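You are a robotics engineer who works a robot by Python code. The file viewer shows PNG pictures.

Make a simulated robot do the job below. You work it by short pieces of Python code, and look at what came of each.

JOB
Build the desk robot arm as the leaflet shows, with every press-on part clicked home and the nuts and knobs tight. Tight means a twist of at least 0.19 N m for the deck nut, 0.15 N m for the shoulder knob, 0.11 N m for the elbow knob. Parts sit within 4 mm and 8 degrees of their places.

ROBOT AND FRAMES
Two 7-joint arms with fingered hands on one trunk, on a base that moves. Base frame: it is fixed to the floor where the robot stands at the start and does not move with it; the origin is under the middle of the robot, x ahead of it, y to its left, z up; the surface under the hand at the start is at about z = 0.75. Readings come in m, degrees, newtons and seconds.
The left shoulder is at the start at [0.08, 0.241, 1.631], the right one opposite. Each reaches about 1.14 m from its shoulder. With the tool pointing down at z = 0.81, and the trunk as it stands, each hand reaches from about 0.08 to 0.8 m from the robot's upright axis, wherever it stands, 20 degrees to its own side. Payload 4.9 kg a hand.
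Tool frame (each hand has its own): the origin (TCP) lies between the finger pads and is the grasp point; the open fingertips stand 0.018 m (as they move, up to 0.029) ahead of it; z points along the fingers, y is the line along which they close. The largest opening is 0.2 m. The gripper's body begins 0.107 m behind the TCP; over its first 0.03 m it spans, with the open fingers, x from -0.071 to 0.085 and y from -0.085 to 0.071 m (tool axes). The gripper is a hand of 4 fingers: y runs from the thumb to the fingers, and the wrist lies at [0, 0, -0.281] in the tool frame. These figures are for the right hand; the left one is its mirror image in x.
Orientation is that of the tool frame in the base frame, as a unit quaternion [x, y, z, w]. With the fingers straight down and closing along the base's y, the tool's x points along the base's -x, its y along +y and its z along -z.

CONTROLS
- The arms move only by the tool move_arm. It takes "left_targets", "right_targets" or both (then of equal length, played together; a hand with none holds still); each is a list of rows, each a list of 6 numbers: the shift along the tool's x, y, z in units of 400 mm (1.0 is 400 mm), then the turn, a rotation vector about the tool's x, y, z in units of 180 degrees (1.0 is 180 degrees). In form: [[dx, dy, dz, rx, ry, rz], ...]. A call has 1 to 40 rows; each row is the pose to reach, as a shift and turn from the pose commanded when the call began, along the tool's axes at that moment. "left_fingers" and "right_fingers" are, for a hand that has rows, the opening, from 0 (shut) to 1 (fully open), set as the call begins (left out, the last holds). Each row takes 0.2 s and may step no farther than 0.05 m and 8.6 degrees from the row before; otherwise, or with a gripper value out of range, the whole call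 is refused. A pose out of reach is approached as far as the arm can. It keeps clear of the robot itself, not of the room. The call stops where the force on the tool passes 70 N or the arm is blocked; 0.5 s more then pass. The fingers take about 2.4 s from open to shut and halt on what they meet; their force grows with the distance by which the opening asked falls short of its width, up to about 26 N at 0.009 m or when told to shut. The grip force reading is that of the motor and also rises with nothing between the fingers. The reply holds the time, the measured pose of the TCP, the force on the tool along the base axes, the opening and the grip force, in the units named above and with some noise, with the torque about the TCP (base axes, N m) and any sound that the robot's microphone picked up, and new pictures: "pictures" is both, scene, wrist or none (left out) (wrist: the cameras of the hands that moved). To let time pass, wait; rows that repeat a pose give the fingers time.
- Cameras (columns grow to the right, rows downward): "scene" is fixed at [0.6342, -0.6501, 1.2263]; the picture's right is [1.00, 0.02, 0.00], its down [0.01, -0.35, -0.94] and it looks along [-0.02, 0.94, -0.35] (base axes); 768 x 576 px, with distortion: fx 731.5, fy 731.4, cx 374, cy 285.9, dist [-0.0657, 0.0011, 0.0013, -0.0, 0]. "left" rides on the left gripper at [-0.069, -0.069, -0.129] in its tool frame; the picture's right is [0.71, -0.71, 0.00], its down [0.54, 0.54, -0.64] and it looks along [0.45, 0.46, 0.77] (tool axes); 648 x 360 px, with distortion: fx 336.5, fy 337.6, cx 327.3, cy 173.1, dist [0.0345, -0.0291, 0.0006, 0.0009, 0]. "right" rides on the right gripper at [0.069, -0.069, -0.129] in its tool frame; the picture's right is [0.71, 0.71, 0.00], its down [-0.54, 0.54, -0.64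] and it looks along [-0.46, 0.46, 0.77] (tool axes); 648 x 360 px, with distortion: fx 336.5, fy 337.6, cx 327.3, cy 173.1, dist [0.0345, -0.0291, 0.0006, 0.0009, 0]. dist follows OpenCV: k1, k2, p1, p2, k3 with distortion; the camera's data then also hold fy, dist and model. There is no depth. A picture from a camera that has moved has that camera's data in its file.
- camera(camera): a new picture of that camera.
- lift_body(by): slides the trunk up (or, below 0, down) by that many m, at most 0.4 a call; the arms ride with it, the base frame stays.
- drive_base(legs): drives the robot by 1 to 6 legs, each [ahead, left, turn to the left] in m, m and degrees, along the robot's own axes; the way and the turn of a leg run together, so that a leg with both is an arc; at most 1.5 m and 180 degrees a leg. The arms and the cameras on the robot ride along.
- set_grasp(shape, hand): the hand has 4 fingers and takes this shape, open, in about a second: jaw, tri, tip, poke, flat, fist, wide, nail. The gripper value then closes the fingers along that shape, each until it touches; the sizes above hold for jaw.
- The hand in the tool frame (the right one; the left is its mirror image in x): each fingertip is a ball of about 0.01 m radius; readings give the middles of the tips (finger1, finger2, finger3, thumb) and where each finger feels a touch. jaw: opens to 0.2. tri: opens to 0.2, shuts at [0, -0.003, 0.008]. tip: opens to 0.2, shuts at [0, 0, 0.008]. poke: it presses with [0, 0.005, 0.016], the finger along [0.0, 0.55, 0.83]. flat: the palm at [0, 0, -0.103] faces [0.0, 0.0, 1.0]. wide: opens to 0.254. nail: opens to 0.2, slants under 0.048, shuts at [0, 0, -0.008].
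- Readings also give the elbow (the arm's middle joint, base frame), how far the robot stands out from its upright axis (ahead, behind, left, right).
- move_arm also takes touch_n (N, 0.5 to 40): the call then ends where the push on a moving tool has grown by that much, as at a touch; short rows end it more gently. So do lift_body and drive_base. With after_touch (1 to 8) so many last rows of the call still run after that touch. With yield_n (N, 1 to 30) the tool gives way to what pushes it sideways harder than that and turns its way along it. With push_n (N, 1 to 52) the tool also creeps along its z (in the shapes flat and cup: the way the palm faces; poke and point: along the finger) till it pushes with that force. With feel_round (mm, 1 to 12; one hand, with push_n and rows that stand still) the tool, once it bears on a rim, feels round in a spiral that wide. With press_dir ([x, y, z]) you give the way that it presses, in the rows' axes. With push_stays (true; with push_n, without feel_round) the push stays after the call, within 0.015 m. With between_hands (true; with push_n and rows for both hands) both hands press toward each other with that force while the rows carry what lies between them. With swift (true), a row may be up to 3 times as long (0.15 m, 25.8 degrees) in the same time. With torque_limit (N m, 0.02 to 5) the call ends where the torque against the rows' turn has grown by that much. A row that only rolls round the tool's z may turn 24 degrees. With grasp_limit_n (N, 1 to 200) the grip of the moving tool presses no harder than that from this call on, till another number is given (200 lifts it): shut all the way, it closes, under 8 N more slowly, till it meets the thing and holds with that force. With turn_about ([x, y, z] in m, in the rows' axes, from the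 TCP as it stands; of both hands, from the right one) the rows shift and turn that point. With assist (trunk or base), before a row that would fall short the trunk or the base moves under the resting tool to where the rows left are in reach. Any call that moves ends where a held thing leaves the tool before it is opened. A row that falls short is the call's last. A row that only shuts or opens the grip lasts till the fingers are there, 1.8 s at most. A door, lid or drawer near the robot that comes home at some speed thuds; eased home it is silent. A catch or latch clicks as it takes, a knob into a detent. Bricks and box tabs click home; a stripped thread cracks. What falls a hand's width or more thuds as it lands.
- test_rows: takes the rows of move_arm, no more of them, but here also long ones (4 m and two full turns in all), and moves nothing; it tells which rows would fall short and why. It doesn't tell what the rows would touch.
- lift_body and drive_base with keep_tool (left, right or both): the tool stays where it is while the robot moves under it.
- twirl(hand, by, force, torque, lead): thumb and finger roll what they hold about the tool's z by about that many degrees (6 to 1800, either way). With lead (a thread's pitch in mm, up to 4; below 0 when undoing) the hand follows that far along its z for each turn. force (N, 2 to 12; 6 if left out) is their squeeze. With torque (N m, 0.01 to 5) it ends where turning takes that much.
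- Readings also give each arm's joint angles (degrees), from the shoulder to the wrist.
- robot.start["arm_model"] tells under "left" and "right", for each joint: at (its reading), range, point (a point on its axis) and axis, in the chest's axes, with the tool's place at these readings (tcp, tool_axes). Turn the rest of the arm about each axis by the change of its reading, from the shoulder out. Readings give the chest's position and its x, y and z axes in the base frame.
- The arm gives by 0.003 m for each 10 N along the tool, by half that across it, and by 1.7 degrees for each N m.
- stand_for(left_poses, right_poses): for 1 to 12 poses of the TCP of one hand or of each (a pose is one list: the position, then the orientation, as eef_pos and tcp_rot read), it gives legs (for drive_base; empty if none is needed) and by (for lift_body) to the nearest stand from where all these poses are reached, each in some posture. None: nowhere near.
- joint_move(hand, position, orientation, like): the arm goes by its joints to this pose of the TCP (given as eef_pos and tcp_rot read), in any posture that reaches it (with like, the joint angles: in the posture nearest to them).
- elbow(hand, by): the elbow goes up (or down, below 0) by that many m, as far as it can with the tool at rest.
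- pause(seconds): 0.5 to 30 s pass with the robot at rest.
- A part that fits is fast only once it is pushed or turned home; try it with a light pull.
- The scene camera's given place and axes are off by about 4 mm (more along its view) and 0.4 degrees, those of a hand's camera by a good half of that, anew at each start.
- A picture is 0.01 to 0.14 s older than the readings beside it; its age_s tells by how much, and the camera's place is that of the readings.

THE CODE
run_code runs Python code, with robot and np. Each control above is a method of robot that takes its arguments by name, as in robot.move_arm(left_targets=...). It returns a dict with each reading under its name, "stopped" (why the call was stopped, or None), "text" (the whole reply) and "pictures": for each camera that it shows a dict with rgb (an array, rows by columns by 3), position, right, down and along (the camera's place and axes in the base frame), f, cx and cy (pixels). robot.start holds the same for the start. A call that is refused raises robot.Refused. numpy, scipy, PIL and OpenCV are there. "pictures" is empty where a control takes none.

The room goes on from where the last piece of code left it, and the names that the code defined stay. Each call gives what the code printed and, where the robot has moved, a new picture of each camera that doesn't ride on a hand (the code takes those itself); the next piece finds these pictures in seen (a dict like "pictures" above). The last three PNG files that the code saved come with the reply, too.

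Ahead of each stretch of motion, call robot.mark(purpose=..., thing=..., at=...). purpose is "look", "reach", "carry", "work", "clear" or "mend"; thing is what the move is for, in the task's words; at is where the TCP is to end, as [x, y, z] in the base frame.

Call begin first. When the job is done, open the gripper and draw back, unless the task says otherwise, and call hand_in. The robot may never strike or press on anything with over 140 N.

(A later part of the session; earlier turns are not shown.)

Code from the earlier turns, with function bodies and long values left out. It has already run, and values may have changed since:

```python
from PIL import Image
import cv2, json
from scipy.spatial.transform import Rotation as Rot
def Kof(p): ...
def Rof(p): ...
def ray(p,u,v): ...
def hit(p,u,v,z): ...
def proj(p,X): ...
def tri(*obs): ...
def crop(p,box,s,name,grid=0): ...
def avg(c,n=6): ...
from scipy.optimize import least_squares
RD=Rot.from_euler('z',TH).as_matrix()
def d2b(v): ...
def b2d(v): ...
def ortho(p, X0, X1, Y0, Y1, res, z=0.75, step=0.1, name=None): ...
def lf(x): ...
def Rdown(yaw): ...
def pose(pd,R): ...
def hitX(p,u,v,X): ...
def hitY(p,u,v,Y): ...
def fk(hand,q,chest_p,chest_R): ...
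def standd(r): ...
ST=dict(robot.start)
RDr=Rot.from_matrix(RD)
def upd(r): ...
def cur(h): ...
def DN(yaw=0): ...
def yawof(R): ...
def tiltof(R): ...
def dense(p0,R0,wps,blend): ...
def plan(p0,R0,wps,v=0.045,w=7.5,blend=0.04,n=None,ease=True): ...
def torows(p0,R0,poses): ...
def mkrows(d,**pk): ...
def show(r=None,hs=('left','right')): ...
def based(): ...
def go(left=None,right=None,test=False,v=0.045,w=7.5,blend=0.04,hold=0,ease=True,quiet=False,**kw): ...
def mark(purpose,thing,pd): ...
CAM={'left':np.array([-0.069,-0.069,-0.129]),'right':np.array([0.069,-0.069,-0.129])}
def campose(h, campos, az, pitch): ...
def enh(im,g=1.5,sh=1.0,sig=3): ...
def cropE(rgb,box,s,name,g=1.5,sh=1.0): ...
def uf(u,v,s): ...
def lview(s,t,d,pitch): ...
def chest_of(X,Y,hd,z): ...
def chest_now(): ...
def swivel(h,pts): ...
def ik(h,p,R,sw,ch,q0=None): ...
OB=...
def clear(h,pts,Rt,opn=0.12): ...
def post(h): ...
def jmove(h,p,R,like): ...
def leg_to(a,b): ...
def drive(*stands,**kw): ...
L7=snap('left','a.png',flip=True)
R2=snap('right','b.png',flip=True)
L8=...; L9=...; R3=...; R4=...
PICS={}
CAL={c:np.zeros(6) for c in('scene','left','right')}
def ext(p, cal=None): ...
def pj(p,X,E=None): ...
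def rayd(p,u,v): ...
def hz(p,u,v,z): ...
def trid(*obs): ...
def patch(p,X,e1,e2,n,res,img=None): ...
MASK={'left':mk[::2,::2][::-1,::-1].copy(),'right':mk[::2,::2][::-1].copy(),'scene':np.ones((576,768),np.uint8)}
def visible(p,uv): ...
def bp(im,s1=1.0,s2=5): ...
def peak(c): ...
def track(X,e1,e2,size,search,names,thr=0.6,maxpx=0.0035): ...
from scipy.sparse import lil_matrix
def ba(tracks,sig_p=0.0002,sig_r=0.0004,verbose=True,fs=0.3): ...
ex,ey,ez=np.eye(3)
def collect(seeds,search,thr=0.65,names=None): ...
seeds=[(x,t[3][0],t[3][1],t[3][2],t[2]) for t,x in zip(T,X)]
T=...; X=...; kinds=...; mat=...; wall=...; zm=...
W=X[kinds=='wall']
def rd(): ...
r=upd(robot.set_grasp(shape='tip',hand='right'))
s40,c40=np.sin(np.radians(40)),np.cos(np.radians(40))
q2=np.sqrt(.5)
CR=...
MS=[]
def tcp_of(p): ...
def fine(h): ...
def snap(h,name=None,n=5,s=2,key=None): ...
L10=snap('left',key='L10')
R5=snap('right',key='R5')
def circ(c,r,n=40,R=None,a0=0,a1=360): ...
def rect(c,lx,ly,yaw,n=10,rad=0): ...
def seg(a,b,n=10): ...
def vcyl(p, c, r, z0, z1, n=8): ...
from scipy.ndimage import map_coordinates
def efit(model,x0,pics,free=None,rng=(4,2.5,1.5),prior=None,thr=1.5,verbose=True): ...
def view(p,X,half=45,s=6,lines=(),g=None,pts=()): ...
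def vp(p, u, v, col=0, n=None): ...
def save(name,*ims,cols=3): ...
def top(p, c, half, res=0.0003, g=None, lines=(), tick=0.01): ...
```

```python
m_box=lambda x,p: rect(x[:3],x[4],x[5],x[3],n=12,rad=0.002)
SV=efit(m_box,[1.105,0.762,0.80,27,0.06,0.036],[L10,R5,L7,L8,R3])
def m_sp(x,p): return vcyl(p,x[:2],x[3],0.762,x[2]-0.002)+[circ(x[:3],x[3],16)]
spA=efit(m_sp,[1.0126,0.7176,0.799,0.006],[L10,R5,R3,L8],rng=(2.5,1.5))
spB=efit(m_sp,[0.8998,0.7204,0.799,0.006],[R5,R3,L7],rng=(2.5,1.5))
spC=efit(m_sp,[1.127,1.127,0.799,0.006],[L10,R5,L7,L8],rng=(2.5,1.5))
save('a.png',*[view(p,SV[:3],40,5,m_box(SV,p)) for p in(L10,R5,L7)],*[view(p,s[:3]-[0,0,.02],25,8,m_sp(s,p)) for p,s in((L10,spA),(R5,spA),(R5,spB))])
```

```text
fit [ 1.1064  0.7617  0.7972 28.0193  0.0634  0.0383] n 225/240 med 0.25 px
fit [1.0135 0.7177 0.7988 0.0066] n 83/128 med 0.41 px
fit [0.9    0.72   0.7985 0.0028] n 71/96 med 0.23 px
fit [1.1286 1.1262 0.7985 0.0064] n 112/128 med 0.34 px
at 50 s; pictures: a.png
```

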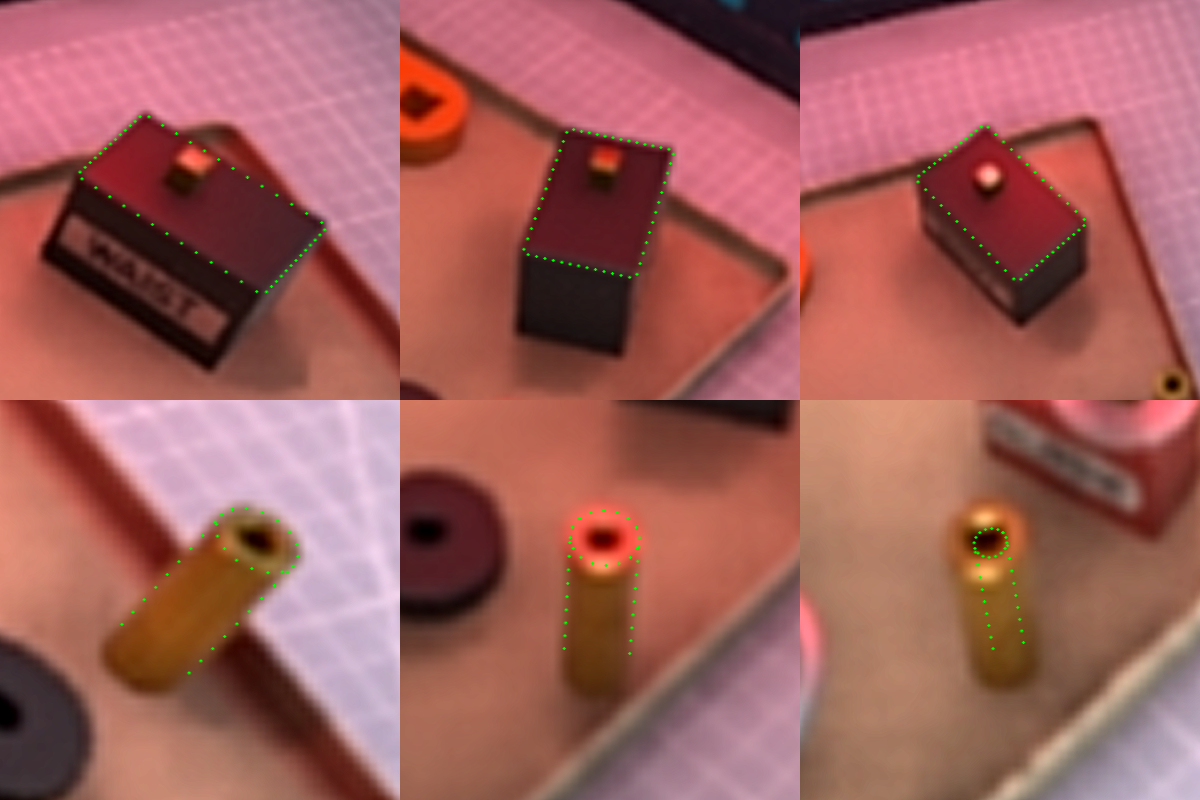

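```python
OB['bar1']=((1.215,0.72,0.975),(0.04,0.055,0.017),0);OB['wall']=((1.343,0.5,1.2),(0.1,2,0.6),0)
def cur(h):
    return fine(h)
def cur_r(h): return b2d(ST[h+'_eef_pos']),RDr.inv()*Rot.from_quat(ST[h+'_tcp_rot'])
def snap(h,name=None,n=5,s=2,key=None):
    robot.camera(camera=h);p=avg(h,n);p['cam']=h;p['t']=ST['t']
    if h!='scene':
        p['tcp']=tcp_of(p);m=p['tcp'][1].inv().apply(b2d(p['position'])-cur_r(h)[0]);MS.append(m*([-1,1,1] if h=='left' else 1));p['tips']=np.array(ST[h+'_fingertips'])
    if name:
        im=cv2.resize(p['rgb'],None,fx=s,fy=s,interpolation=cv2.INTER_CUBIC)
        if h!='scene': im=im[::-1,::-1]
        Image.fromarray(np.ascontiguousarray(im)).save(name)
    if key: PICS[key]=p
    return p
def mkrows(d,**pk):
    C={h:cur(h) for h in d}
    n=max(len(plan(*C[h],w,**pk)) for h,w in d.items());pk=dict(pk);pk['n']=n
    return {h+'_targets':torows(*C[h],plan(*C[h],w,**pk)) for h,w in d.items()}
mark('reach','spacer 1',(1.013,0.718,0.795))
r=go(right=[((0.92,0.65,0.98),DN(-18))],right_fingers=0.2,hold=2);print(post('right'),ST['right_fingertips'])
R6=snap('right','a.png',key='R6')
```

```text
* left_mean force : [0.08, 0.07, 0.01]
  * right_mean force : [0.16, 0.26, -0.26]
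  * right joints allow a turn about the tool's z of : [190.0, -150.0]
R t53.2 p [0.9203 0.6504 0.9796] yaw -18.0 tilt 0.2 F [ 0.5 -0.5 -0.6] M [ 0.02 -0.01  0.04] op 0.0438 g 0.1 el [0.67 0.33 1.36] q [  21   83 -102   92   82  -78  -14]
(np.float64(94.2), ('ferns', np.float64(0.049), np.float64(0.165))) [[0.144, -0.0005, -0.0134], [0.0, 0.029, 0.0087], [-0.1453, -0.0005, -0.0133], [0.0001, -0.0335, 0.0076]]
at 53 s; pictures: scene, a.png
```

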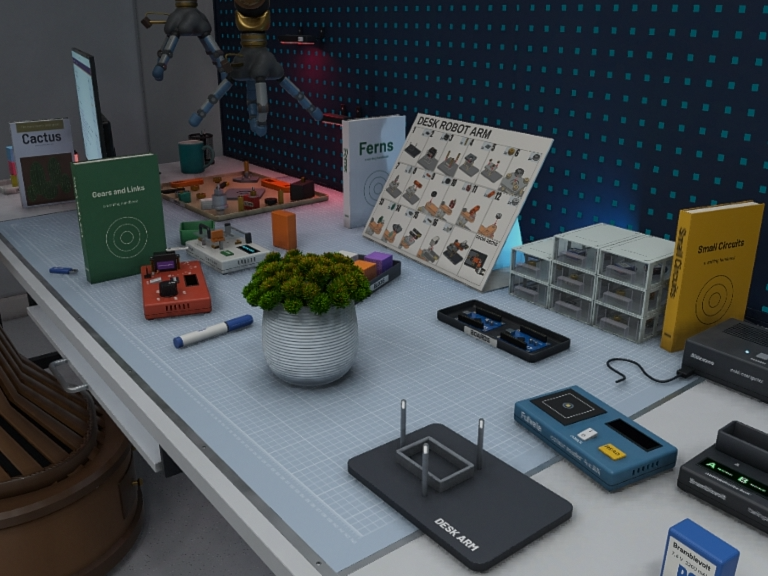

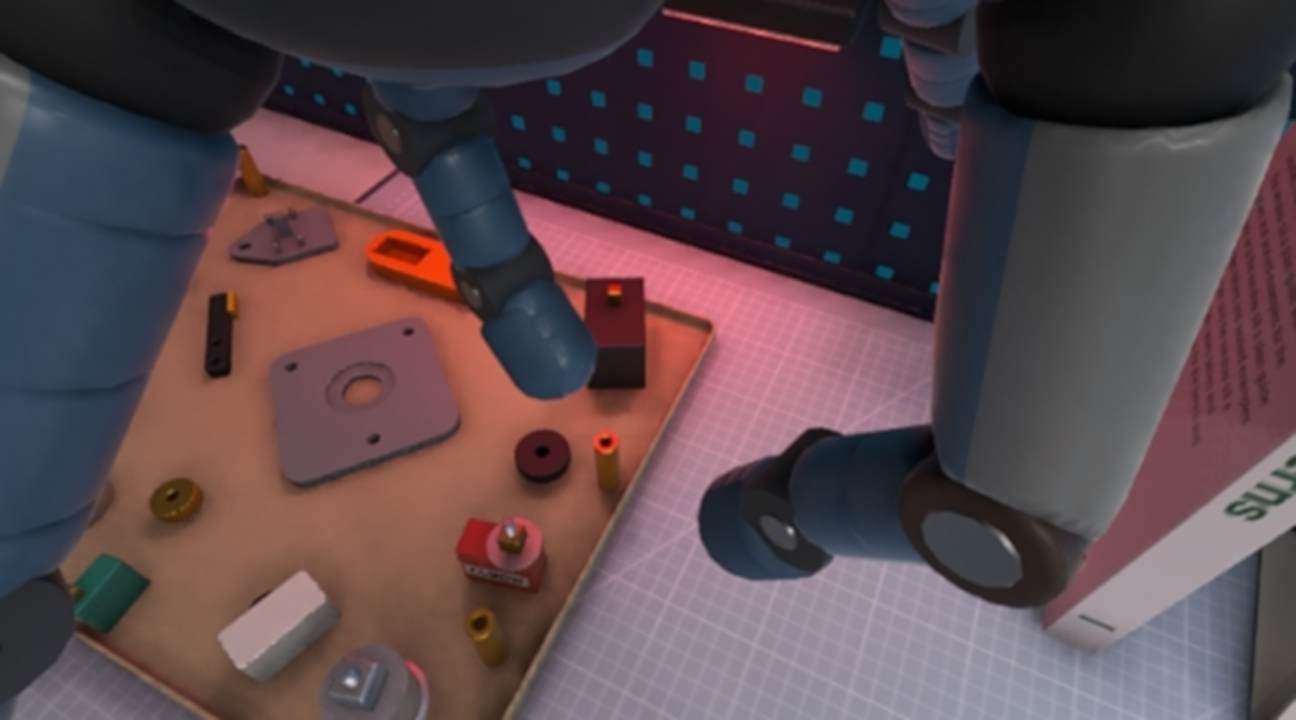

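```python
def show(r=None,hs=('left','right')):
    if r is not None:
        if r.get('stopped'): print('STOPPED:',r['stopped'])
        known=('t','stopped','text','pictures','trunk travel left (down, up)','robot x, y, heading','stands out','chest position','chest axes')
        for k,v in r.items():
            if k in known or 'joints allow' in k or 'mean force' in k: continue
            if not k.startswith(('left_','right_')) or k.split('_',1)[1] not in('eef_pos','tcp_rot','force','moment','opening','grip_force','shape','fingertips','joint angles','elbow'): print('  *',k,':',v)
    for h in hs:
        p,R=cur(h);F=r[h+'_mean force'] if r is not None and h+'_mean force' in r else ST[h+'_force'];tp=np.array(ST[h+'_fingertips'])
        print(h[0].upper(),'t%.1f'%ST['t'],'p',p.round(4),'yaw %.1f tilt %.1f'%(yawof(R),tiltof(R)),'F',b2d(F).round(1),'M',b2d(ST[h+'_moment']).round(2),'op',ST[h+'_opening'],'g',ST[h+'_grip_force'],'tips(mm)',(tp[[1,3]]*1e3).round(1).tolist(),'sw',post(h)[0],'q',np.round(ST[h+'_joint angles']).astype(int))
r=go(right=[((1.0,0.712,0.9),DN(-33)),((1.0135,0.718,0.845),DN(-35))],hold=3);print(post('right'))
R7=snap('right','a.png',key='R7')
```

```text
R t55.6 p [1.0144 0.7173 0.8442] yaw -34.7 tilt 0.4 F [ 0.3 -0.  -0.2] M [0.01 0.03 0.04] op 0.0402 g 0.1 tips(mm) [[0.0, 29.0, 8.7], [0.0, -28.3, 8.0]] sw 92.7 q [   1   72 -102   57   81  -70  -10]
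(np.float64(92.7), ('ferns', np.float64(0.077), np.float64(0.117)))
at 56 s; pictures: scene, a.png
```

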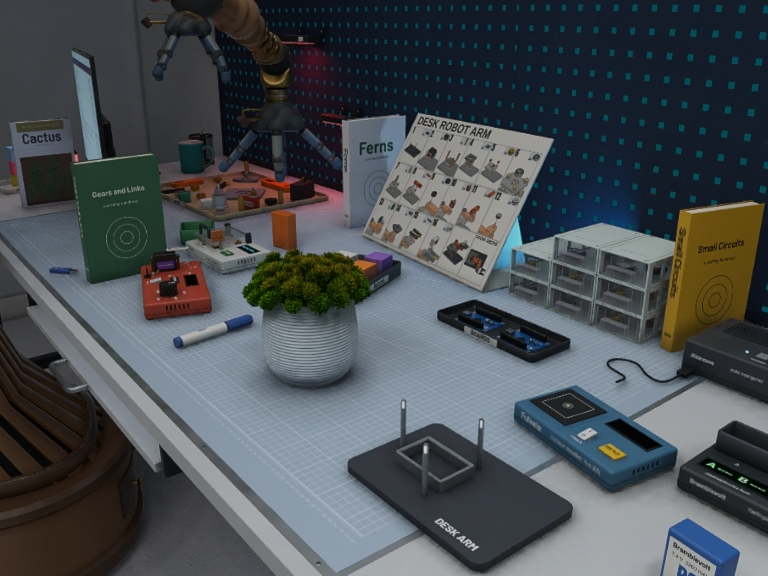

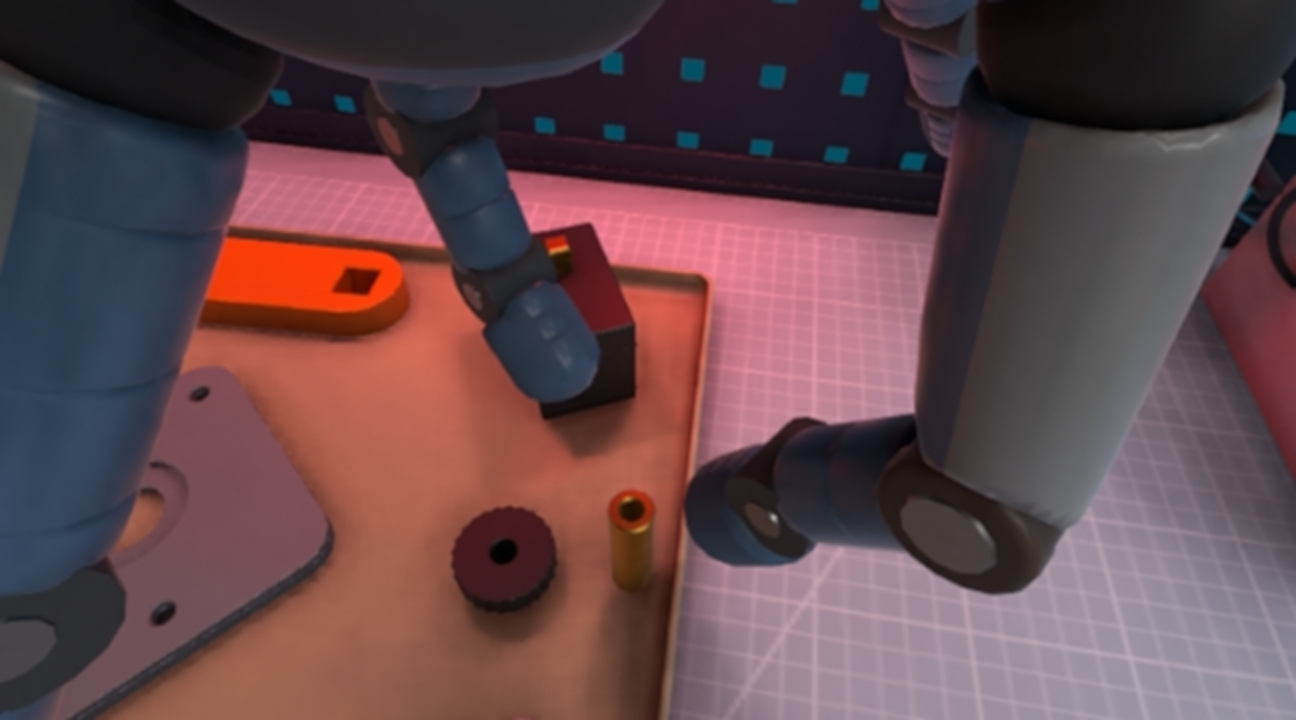

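```python
import inspect
def ba(tracks,verbose=False,fs=0.2):
    names=sorted({n for t in tracks for n,_ in t[1]});cams=['scene','left','right'];ni={n:i for i,n in enumerate(names)};N=len(names);M=len(tracks)
    O={n:([],[]) for n in names}
    for j,t in enumerate(tracks):
        for n,uv in t[1]: O[n][0].append(j);O[n][1].append(uv)
    SG=np.concatenate([[.00012]*3+[.0002]*3 if('t' in PICS[n] or n[0]=='S' or n[1:]=='0') else [.0007]*3+[.0008]*3 for n in names])
    def f(x):
        X=x[18+6*N:].reshape(-1,3);r=[]
        for n in names:
            p=PICS[n];c=x[6*cams.index(p['cam']):][:6]+x[18+6*ni[n]:][:6]
            e=(pj(p,X[O[n][0]],ext(p,c))-np.array(O[n][1]))/fs;a=np.linalg.norm(e,axis=1,keepdims=True)+1e-9
            r.append((e*np.sqrt(np.log1p(a*a/2)*2)/a).ravel())
        return np.concatenate(r+[x[:18]/np.array([.003]*3+[.005]*3+([.0016]*3+[.003]*3)*2),x[18:18+6*N]/SG])
    x0=np.r_[np.concatenate([CAL[c] for c in cams]),np.zeros(6*N),np.array([t[0] for t in tracks]).ravel()]
    nr=len(f(x0));Sp=lil_matrix((nr,len(x0)),dtype=int);k=0
    for n in names:
        ci=6*cams.index(PICS[n]['cam'])
        for j in O[n][0]:
            Sp[k:k+2,ci:ci+6]=1;Sp[k:k+2,18+6*ni[n]:24+6*ni[n]]=1;Sp[k:k+2,18+6*N+3*j:21+6*N+3*j]=1;k+=2
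    for i in range(18+6*N): Sp[k+i,i]=1
    from scipy.optimize._numdiff import approx_derivative,group_columns
    import scipy.sparse as sp, scipy.sparse.linalg as spl
    Sp=Sp.tocsr();grp=group_columns(Sp);x=x0.copy();lam=1e-5;c0=(f(x)**2).sum()
    for it in range(30):
        J=approx_derivative(f,x,method='2-point',abs_step=1e-7,sparsity=(Sp,grp));H=(J.T@J).tocsc();g=J.T@f(x)
        for _ in range(8):
            dx=-spl.spsolve(H+lam*sp.diags(H.diagonal())+1e-3*sp.eye(len(x)),g);c1=(f(x+dx)**2).sum()
            if c1<c0: break
            lam*=10
        if c1>=c0: break
        x+=dx;lam/=10;dd=c0-c1;c0=c1
        if dd<0.02: break
    cov=spl.spsolve(H+1e-3*sp.eye(len(x)),np.eye(len(x))[:,:18])[:18];sd=np.sqrt(np.diag(cov))
    X=x[18+6*N:].reshape(-1,3)
    for i,c in enumerate(cams):
        CAL[c]=x[6*i:6*i+6].copy();print(c,(CAL[c][:3]*1e3).round(2),np.degrees(CAL[c][3:]).round(3),'sd',(sd[6*i:6*i+3]*1e3).round(2),np.degrees(sd[6*i+3:6*i+6]).round(3))
    for n in names:
        p=PICS[n];d=x[18+6*ni[n]:][:6];p['d']=d;e=np.linalg.norm(pj(p,X[O[n][0]],ext(p,CAL[p['cam']]+d))-np.array(O[n][1]),axis=1)
        if verbose: print(n,len(e),'%.2f'%np.median(e),(d[:3]*1e3).round(2),np.degrees(d[3:]).round(3))
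    return X
def ext(p,cal=None):
    c=CAL[p['cam']]+p.get('d',0) if cal is None else cal
    if 'R0' not in p:
        U,_,V=np.linalg.svd(Rof(p));p['R0']=(U@V)@RD;p['o0']=b2d(p['position'])
    return Rot.from_rotvec(c[3:]).as_matrix()@p['R0'],p['o0']+p['R0'].T@c[:3]
def getmask(p):
    if 'mask' in p: return p['mask']
    m=MASK[p['cam']].copy()
    if 'tips' in p and p['cam']!='scene':
        pt,R=p['tcp']
        for t in p['tips']:
            r=np.hypot(t[0],t[1])
            if r>0.1: continue
            u=np.array([0,1,0]) if abs(t[1])>abs(t[0]) else np.array([1,0,0]);u=u*np.sign(u@t)
            ch=[t,u*(r+0.004)+[0,0,-0.012],u*(0.04+0.5*r)+[0,0,-0.045],u*0.05+[0,0,-0.11]]
            for a,b in zip(ch[:-1],ch[1:]):
                for s in np.linspace(0,1,6):
                    X=pt+R.apply(a+(b-a)*s);uv=pj(p,X[None])[0];d=(X-ext(p)[1])@ext(p)[0][2]
                    if uv[0]>-90: cv2.circle(m,(int(uv[0]),int(uv[1])),int(0.016/d*337),0,-1)
    p['mask']=m;return m
def visible(p,uv):
    m=getmask(p);u=uv[...,0].round().astype(int);v=uv[...,1].round().astype(int)
    if u.min()<1 or v.min()<1 or u.max()>=m.shape[1]-1 or v.max()>=m.shape[0]-1: return False
    return m[v,u].all()
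seeds+=[((1.0135,0.7177,0.7988),ex,ey,0.012,'sp'),((0.9,0.72,0.7988),ex,ey,0.012,'sp'),((1.005,0.762,0.766),ex,ey,0.02,'kn'),((1.147,0.715,0.76),ex,ey,0.02,'tr')]
mat2=[((a,b,zm),ex,ey,0.028,'mat') for a in np.arange(0.82,1.22,0.03) for b in np.arange(0.54,1.04,0.03) if not(0.78<a<1.18 and b>0.68)]
T=collect(seeds,0.004,0.7)+collect(mat,0.003,0.62)+collect(mat2,0.003,0.62)+collect(wall,0.005,0.8);print(len(T))
X=ba(T,verbose=True);T0=[(x,)+t[1:] for t,x in zip(T,X)];print(np.mean(MS,0))
```

```text
352
scene [ 1.2  -0.79  4.1 ] [ 0.323  0.025 -0.199] sd [0.82 1.09 0.74] [0.041 0.038 0.06 ]
left [-0.46 -0.24  1.63] [-0.172  0.079 -0.037] sd [0.39 0.71 0.5 ] [0.038 0.031 0.022]
right [-1.91  1.38 -0.8 ] [-0.088 -0.023  0.14 ] sd [0.36 0.57 0.59] [0.03  0.029 0.025]
L0 14 0.04 [ 0.    0.05 -0.01] [ 0.005 -0.     0.003]
L1 111 0.03 [ 0.05  0.03 -0.24] [0.002 0.005 0.029]
L10 48 0.04 [-0.   -0.11  0.02] [-0.011  0.001 -0.001]
L2 36 0.04 [-1.13 -0.04  0.89] [-0.002  0.038 -0.015]
L3 13 0.04 [ 0.68  1.72 -0.31] [ 0.032 -0.018 -0.001]
L4 24 0.04 [-0.05 -0.41 -0.39] [-0.008 -0.004  0.015]
L5 24 0.04 [ 0.63 -0.04 -0.46] [-0.005 -0.008 -0.019]
L6 48 0.04 [0.33 0.47 0.36] [ 0.038 -0.03   0.045]
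L7 164 0.04 [0.14 0.23 0.09] [ 0.036 -0.02  -0.068]
L8 90 0.04 [-0.73  0.09  0.1 ] [ 0.013  0.032 -0.014]
L9 48 0.05 [ 0.02  0.06 -0.13] [-0.016 -0.001  0.001]
R0 66 0.03 [ 0.02 -0.05 -0.01] [-0.005  0.001 -0.005]
R1 72 0.04 [-0.02  0.01  0.09] [ 0.009 -0.038  0.066]
R2 166 0.04 [ 0.44  0.11 -1.02] [ 0.04   0.023 -0.047]
R3 117 0.04 [ 0.97  0.3  -0.47] [ 0.013 -0.054 -0.061]
R4 141 0.03 [-0.35  0.09 -0.59] [-0.01   0.013  0.008]
R5 143 0.03 [-0.06 -0.   -0.  ] [-0.002  0.001  0.007]
R6 30 0.05 [-0.09  0.01  0.1 ] [0.001 0.005 0.001]
R7 7 0.13 [ 0.09  0.04 -0.03] [ 0.002 -0.004 -0.001]
SREF 85 0.03 [ 0.   -0.    0.01] [ 0.001  0.    -0.   ]
[ 0.0695 -0.0696 -0.1289]
at 56 s; pictures: none, as the robot has not moved
```

```python
def m_sp(x,p): return vcyl(p,x[:2],x[3],0.760,x[2]-0.004)+[circ(x[:3],x[3],24),circ(x[:3],x[4],16)]
spA=efit(m_sp,[1.0135,0.7177,0.7988,0.0065,0.0035],[R7,R6,R5,L10],rng=(2.5,1.5,1))
s1=efit(m_sp,spA,[R7],free=[0,1],rng=(1.5,1))
SV=efit(m_box,SV,[L10,R5,R6,L7],rng=(2,1.5))
pt,Rt=R7['tcp']
tipl=[circ(pt+Rt.apply(t),0.01,24,Rot.from_matrix(ext(R7)[0].T)) for t in R7['tips'][[1,3]]]
save('a.png',view(R7,spA[:3]-[0,0,.015],35,7,m_sp(s1,R7)),view(R7,pt,90,3.5,tipl),view(R6,spA[:3]-[0,0,.015],30,7,m_sp(spA,R6)))
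```

```text
fit [1.0131 0.7176 0.7973 0.0068 0.0031] n 194/224 med 0.26 px
fit [1.0131 0.7176 0.7973 0.0068 0.0031] n 50/56 med 0.33 px
fit [ 1.1057  0.762   0.7967 28.6504  0.063   0.0388] n 179/192 med 0.13 px
at 56 s; pictures: a.png
```

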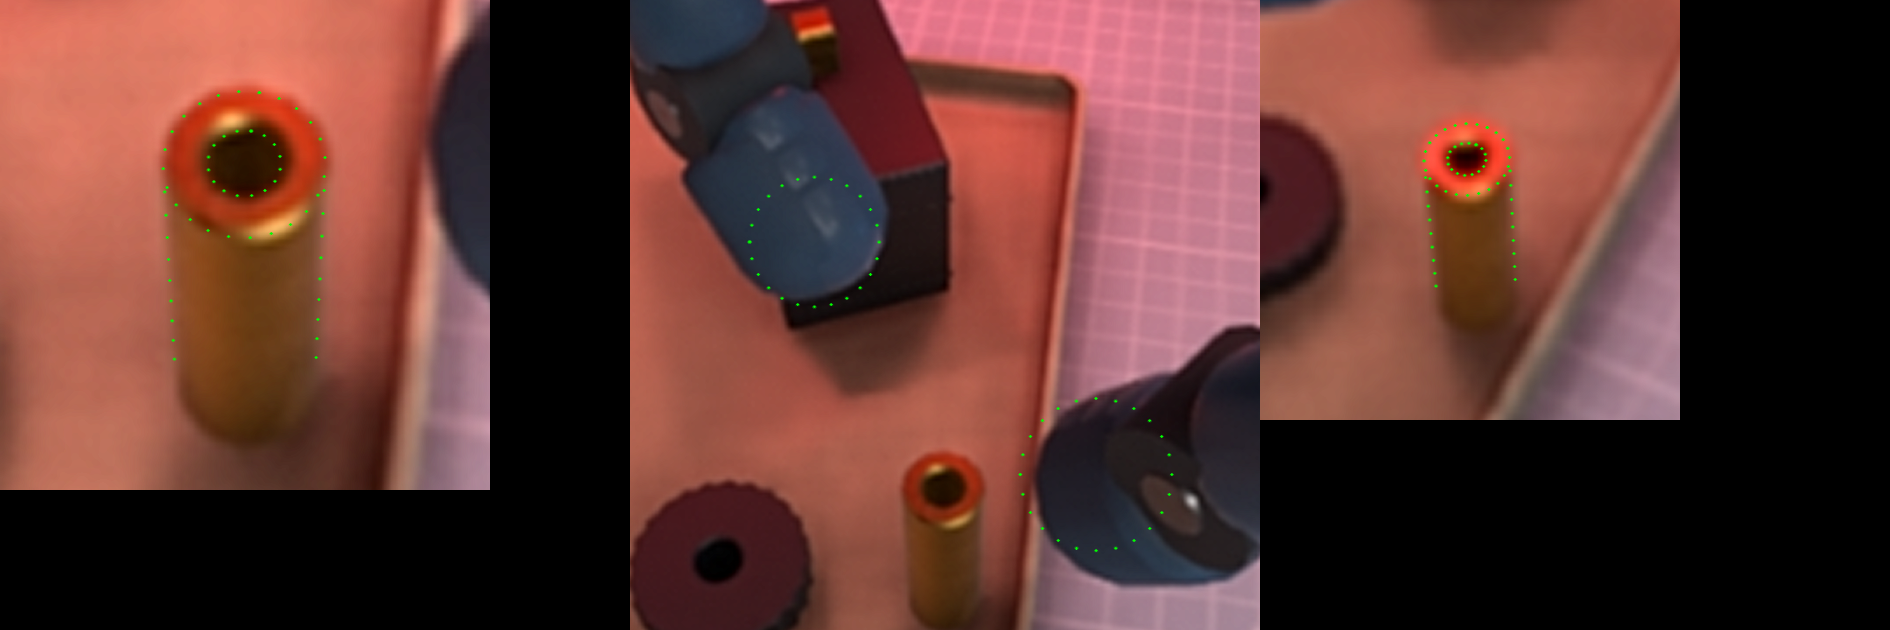

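```python
def grip(h,op,n=1,**kw):
    r=upd(robot.move_arm(**{h+'_targets':[[0]*6]*n,h+'_fingers':op},**kw));show(r,(h,));return r
r=go(right=[((spA[0],spA[1],0.796),DN(-35))],v=0.02,right_fingers=0.14,hold=2)
p,R=cur('right');print(R.inv().apply(spA[:3]-p))
if np.abs((spA[:2]-p[:2])).max()<0.0016:
    r=grip('right',0.0,grasp_limit_n=12)
R8=snap('right','a.png')
```

```text
R t57.1 p [1.0134 0.7173 0.7965] yaw -35.2 tilt 0.3 F [ 0.1  0.3 -0.1] M [-0.02  0.01  0.02] op 0.0279 g 0.1 tips(mm) [[0.2, 23.7, 8.6], [-0.2, -24.2, 8.1]] sw 91.2 q [  -2   68 -102   50   80  -67  -14]
[ 0.0004  0.     -0.0008]
  * right_touch : [None, [0.0005, 0.0074, 0.007], None, [0.001, -0.0071, 0.0084]]
R t58.6 p [1.0134 0.7176 0.7964] yaw -35.2 tilt 0.3 F [0.1 0.2 0. ] M [ 0.    0.05 -0.01] op 0.0109 g 12.1 tips(mm) [[0.1, 14.6, 6.6], [0.5, -13.9, 8.6]] sw 91.2 q [  -2   68 -102   50   80  -67  -13]
at 59 s; pictures: scene, a.png
```

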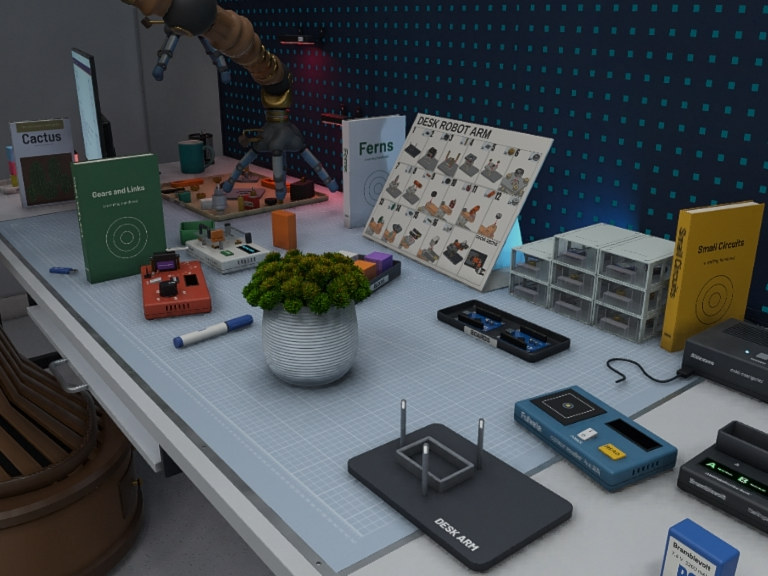

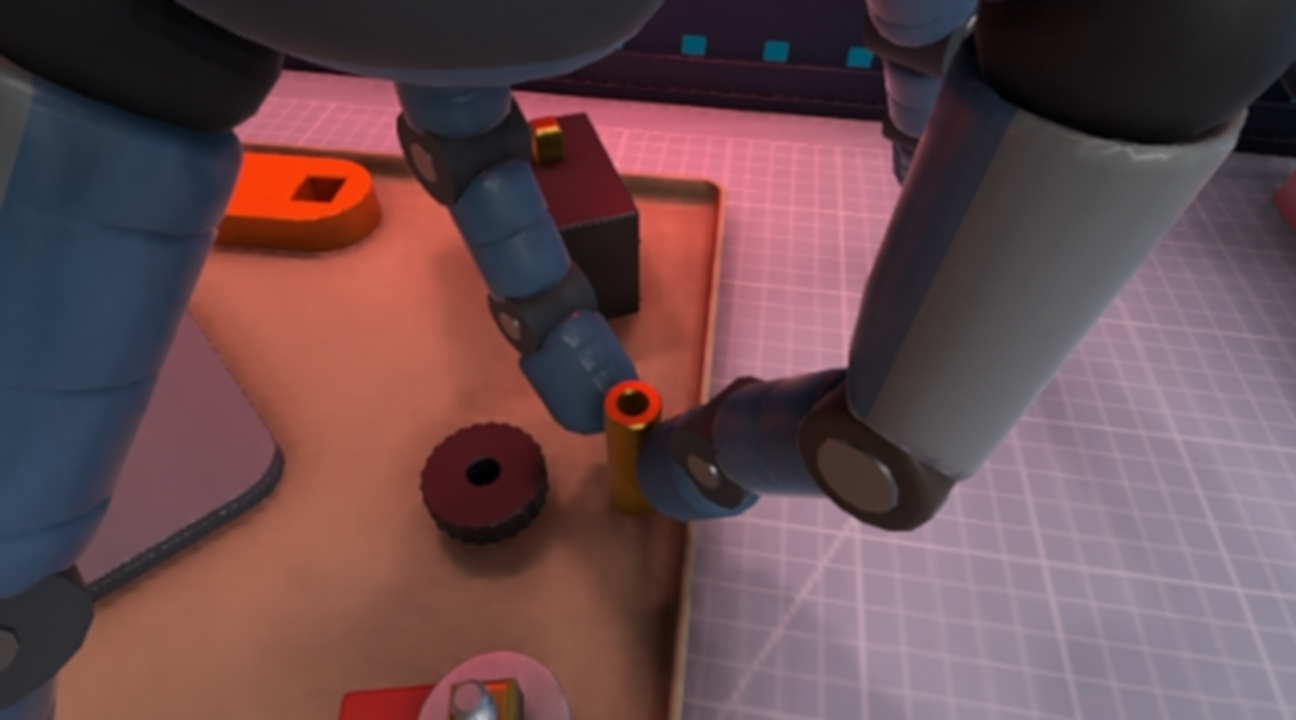

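```python
def lean(R,az,deg):  # fingers point toward azimuth az by deg (wrist moves back)
    ax=np.array([np.sin(np.radians(az)),-np.cos(np.radians(az)),0]);return Rot.from_rotvec(ax*np.radians(deg))*R
def U(az): return np.array([np.cos(np.radians(az)),np.sin(np.radians(az)),0])
Rs=lean(DN(SV[3]-180),SV[3],6)
G=np.array([SV[0],SV[1],0.791])-U(SV[3])*0.009
pre=G-U(SV[3])*0.06+[0,0,0.06]
p,R=cur('right')
kw=dict(left=[((0.97,0.88,1.0),Rs),(G-U(SV[3])*0.09+[0,0.02,0.11],Rs),(pre,Rs)],right=[(p+[0,0,0.07],R),((0.93,0.6,0.99),DN(-25)),((0.82,0.5,1.05),DN(-10))])
r=go(test=True,**kw)
mark('reach','the base servo',G)
r=go(left_fingers=0.33,hold=3,**kw);print(post('left'),post('right'))
L11=snap('left','a.png',key='L11');R9=snap('right','b.png',key='R9')
```

```text
12 every row is in reach
  * right_touch : [None, [0.0009, 0.0077, 0.0081], None, [0.001, -0.0077, 0.007]]
L t62.8 p [1.0457 0.7292 0.8531] yaw -151.2 tilt 6.1 F [ 0.1 -0.1 -0. ] M [ 0.05 -0.02  0.01] op 0.0662 g 0.1 tips(mm) [[-0.1, 41.5, 8.3], [-0.2, -42.6, 8.5]] sw 106.3 q [  23   81 -116   75   80  -63   12]
R t62.8 p [0.8181 0.5022 1.0508] yaw -10.2 tilt 0.2 F [-0.1 -0.1 -0.3] M [-0.04 -0.03 -0.01] op 0.0104 g 12.1 tips(mm) [[-0.4, 13.9, 8.5], [0.0, -13.3, 7.3]] sw 97.7 q [  44   91 -102  114   86  -79  -24]
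(np.float64(106.3), ('ferns', np.float64(0.042), np.float64(0.131))) (np.float64(97.7), ('ferns', np.float64(0.059), np.float64(0.107)))
at 63 s; pictures: scene, a.png, b.png
```

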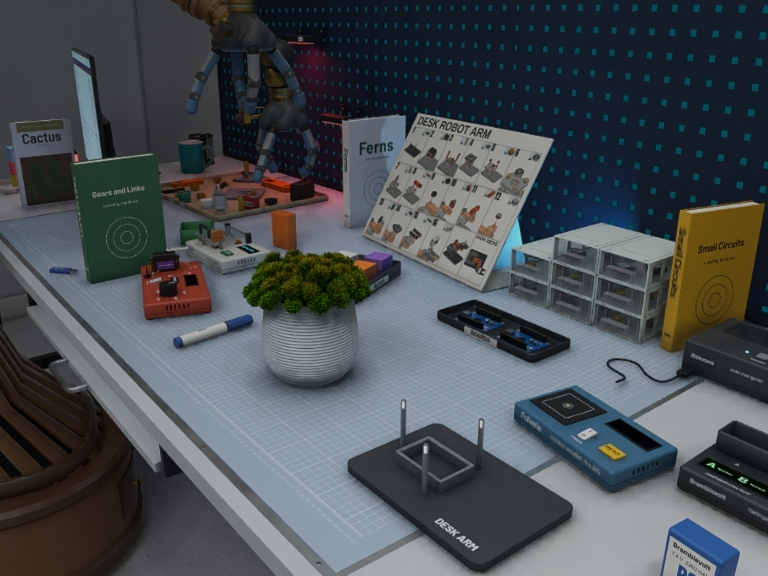

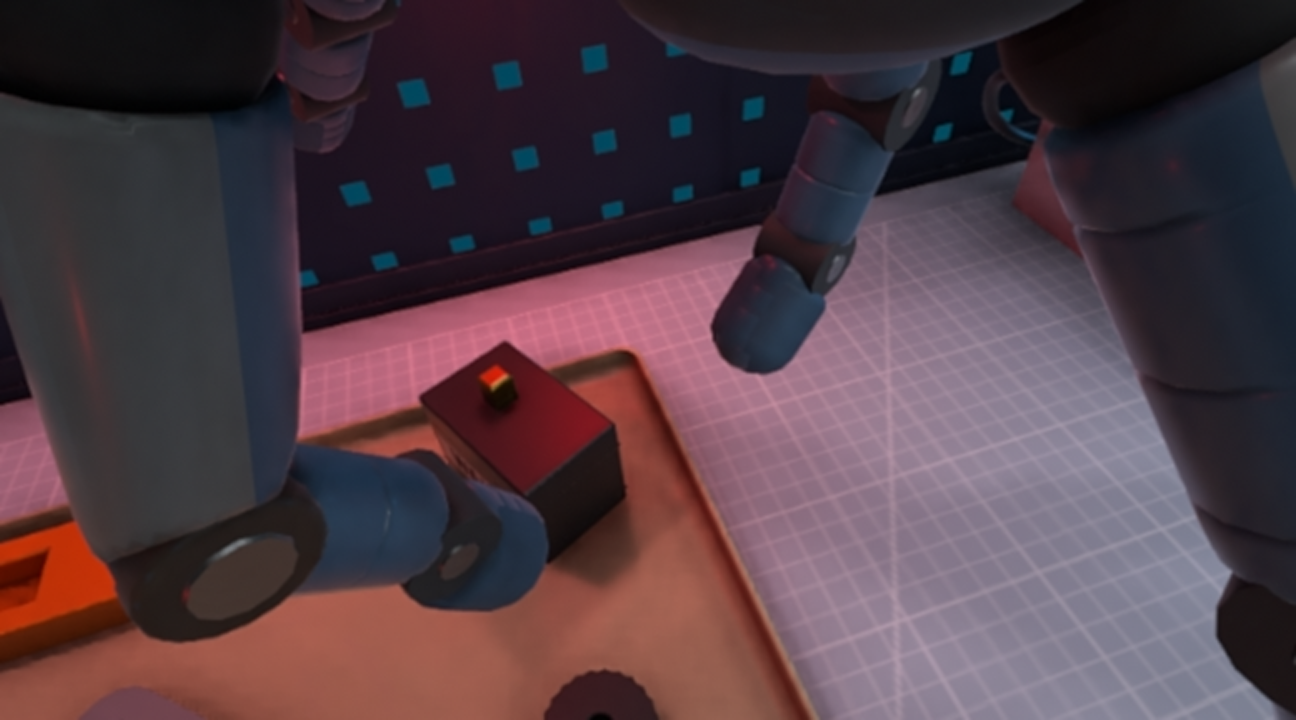

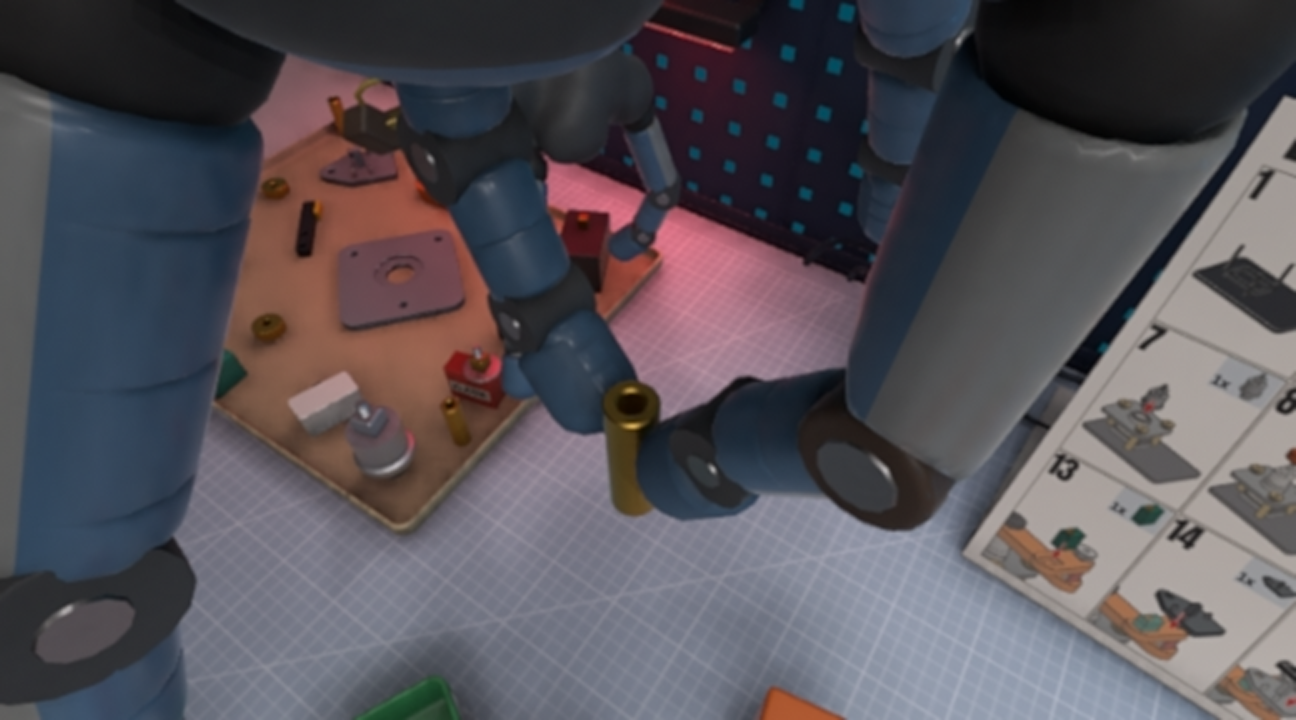

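```python
s1=efit(m_box,SV,[L11],free=[0,1,3],rng=(2,1.5));SV=efit(m_box,SV,[L11,L10,R5,R6],rng=(2,1.5))
print('wall foot',[hz(L11,*uf(*uv,2),0.7515).round(4) for uv in[(310,328),(500,284),(740,232)]])
Rs=lean(DN(SV[3]-180),SV[3],6)
G=np.array([s1[0],s1[1],0.791])-U(SV[3])*0.010
print('far tip',G+Rs.apply([0.145,0,-0.012]),G+Rs.apply([-0.145,0,-0.012]))
r=go(left=[(G+[0,0,0.02]-U(SV[3])*0.01,Rs),(G,Rs)],v=0.022,left_fingers=0.28,hold=2)
p,R=cur('left');print(R.inv().apply(SV[:3]-p))
if not r['stopped'] and np.abs(ST['left_force']).max()<2: r=grip('left',0.0,grasp_limit_n=200)
L12=snap('left','a.png')
```

```text
fit [ 1.1067  0.7625  0.7967 28.2727  0.063   0.0388] n 39/48 med 0.14 px
fit [ 1.1059  0.7621  0.7969 28.2274  0.0629  0.039 ] n 178/192 med 0.19 px
wall foot [array([1.2418, 0.8566, 0.7515]), array([1.242 , 0.7581, 0.7515]), array([1.2383, 0.6219, 0.7515])]
far tip [1.2239 0.8254 0.8181] [0.9698 0.689  0.7878]
  * right_touch : [None, [0.0005, 0.0067, 0.0077], None, [0.0012, -0.0067, 0.0073]]
L t64.4 p [1.0977 0.7585 0.7887] yaw -151.8 tilt 5.7 F [ 0.4  0.3 -0. ] M [-0.01  0.02 -0.02] op 0.0556 g 0.0 tips(mm) [[0.2, 38.0, 8.3], [-0.2, -38.3, 8.5]] sw 105.5 q [  20   74 -116   58   82  -60   -2]
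[ 0.0097  0.0007 -0.0073]
  * left_touch : [[-0.1269, -0.0013, 0.0105], [0.0005, 0.0198, 0.007], None, [0.0001, -0.0203, 0.0069]]
  * right_touch : [None, [0.0009, 0.0085, 0.0075], None, [0.0016, -0.0058, 0.0076]]
L t66.5 p [1.0988 0.7578 0.7886] yaw -151.7 tilt 5.7 F [-0.  0.  0.] M [-0.19  0.31 -0.01] op 0.0363 g 26.4 tips(mm) [[-0.1, 26.7, 6.6], [-0.6, -25.6, 7.1]] sw 105.3 q [  20   74 -115   58   82  -60   -2]
at 66 s; pictures: scene, a.png
```

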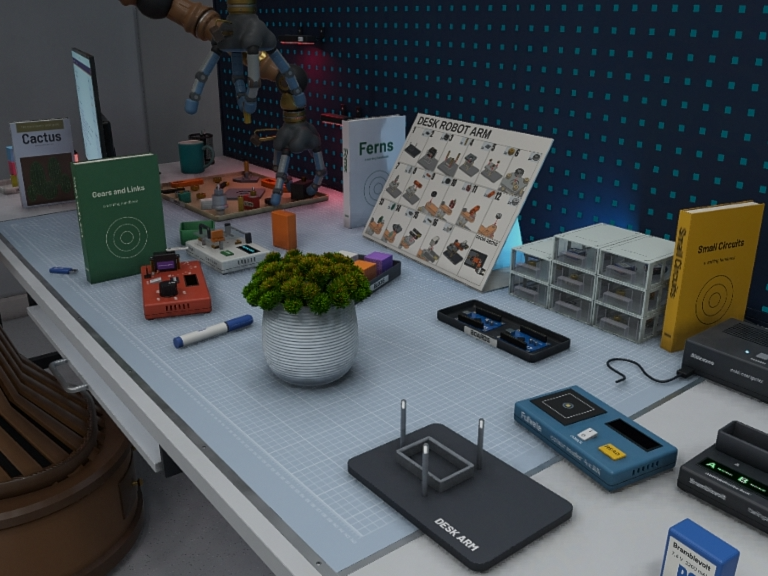

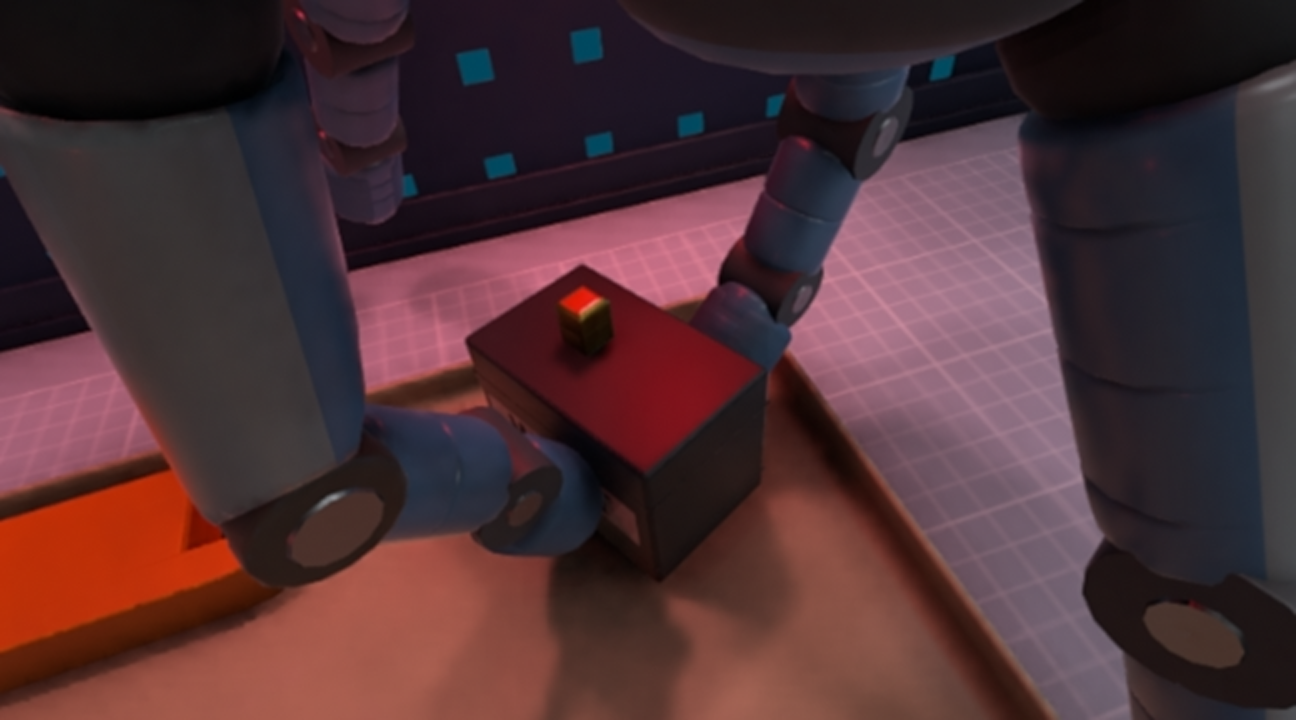

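```python
print(ST['left_fingertips'],ST['right_fingertips'])
sv0=efit(m_box,SV,[L12],free=[0,1,3],rng=(2,1.5))
p,R=cur('left')
kw=dict(left=[(p+[0,0,0.03],R),(p-U(28)*0.06+[0,0,0.085],R),((0.97,0.83,0.98),lean(DN(-135),45,6)),((0.92,1.0,1.07),lean(DN(-110),70,6))])
r=go(test=True,**kw)
mark('carry','the base servo',(0.92,1.0,1.07))
r=go(hold=2,**kw);print(post('left'))
L13=snap('left','a.png',key='L13')
```

```text
[[-0.1269, -0.0001, 0.0017], [-0.0001, 0.0267, 0.0066], [0.1214, -0.0002, 0.0033], [-0.0006, -0.0256, 0.0071]] [[0.1163, -0.0001, 0.0068], [-0.0004, 0.0139, 0.0085], [-0.1159, 0.0, 0.0063], [0.0002, -0.0123, 0.0069]]
fit [ 1.1067  0.7621  0.7969 26.2148  0.0629  0.039 ] n 11/48 med 0.19 px
13 every row is in reach
  * left_touch : [None, [0.0005, 0.0196, 0.0072], None, [0.0001, -0.0206, 0.0066]]
  * right_touch : [None, [0.0018, 0.0068, 0.0083], None, [0.0014, -0.0062, 0.0082]]
L t70.4 p [0.9169 1.0004 1.0698] yaw -110.2 tilt 6.1 F [-0.1  0.2 -2. ] M [ 0.05 -0.04 -0.02] op 0.0363 g 25.8 tips(mm) [[-1.1, 26.1, 7.3], [-0.6, -25.6, 7.1]] sw 111.2 q [  63  103 -109  121   87  -72   52]
(np.float64(111.2), ('monitor', np.float64(0.088), np.float64(0.088)))
at 70 s; pictures: scene, a.png
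```

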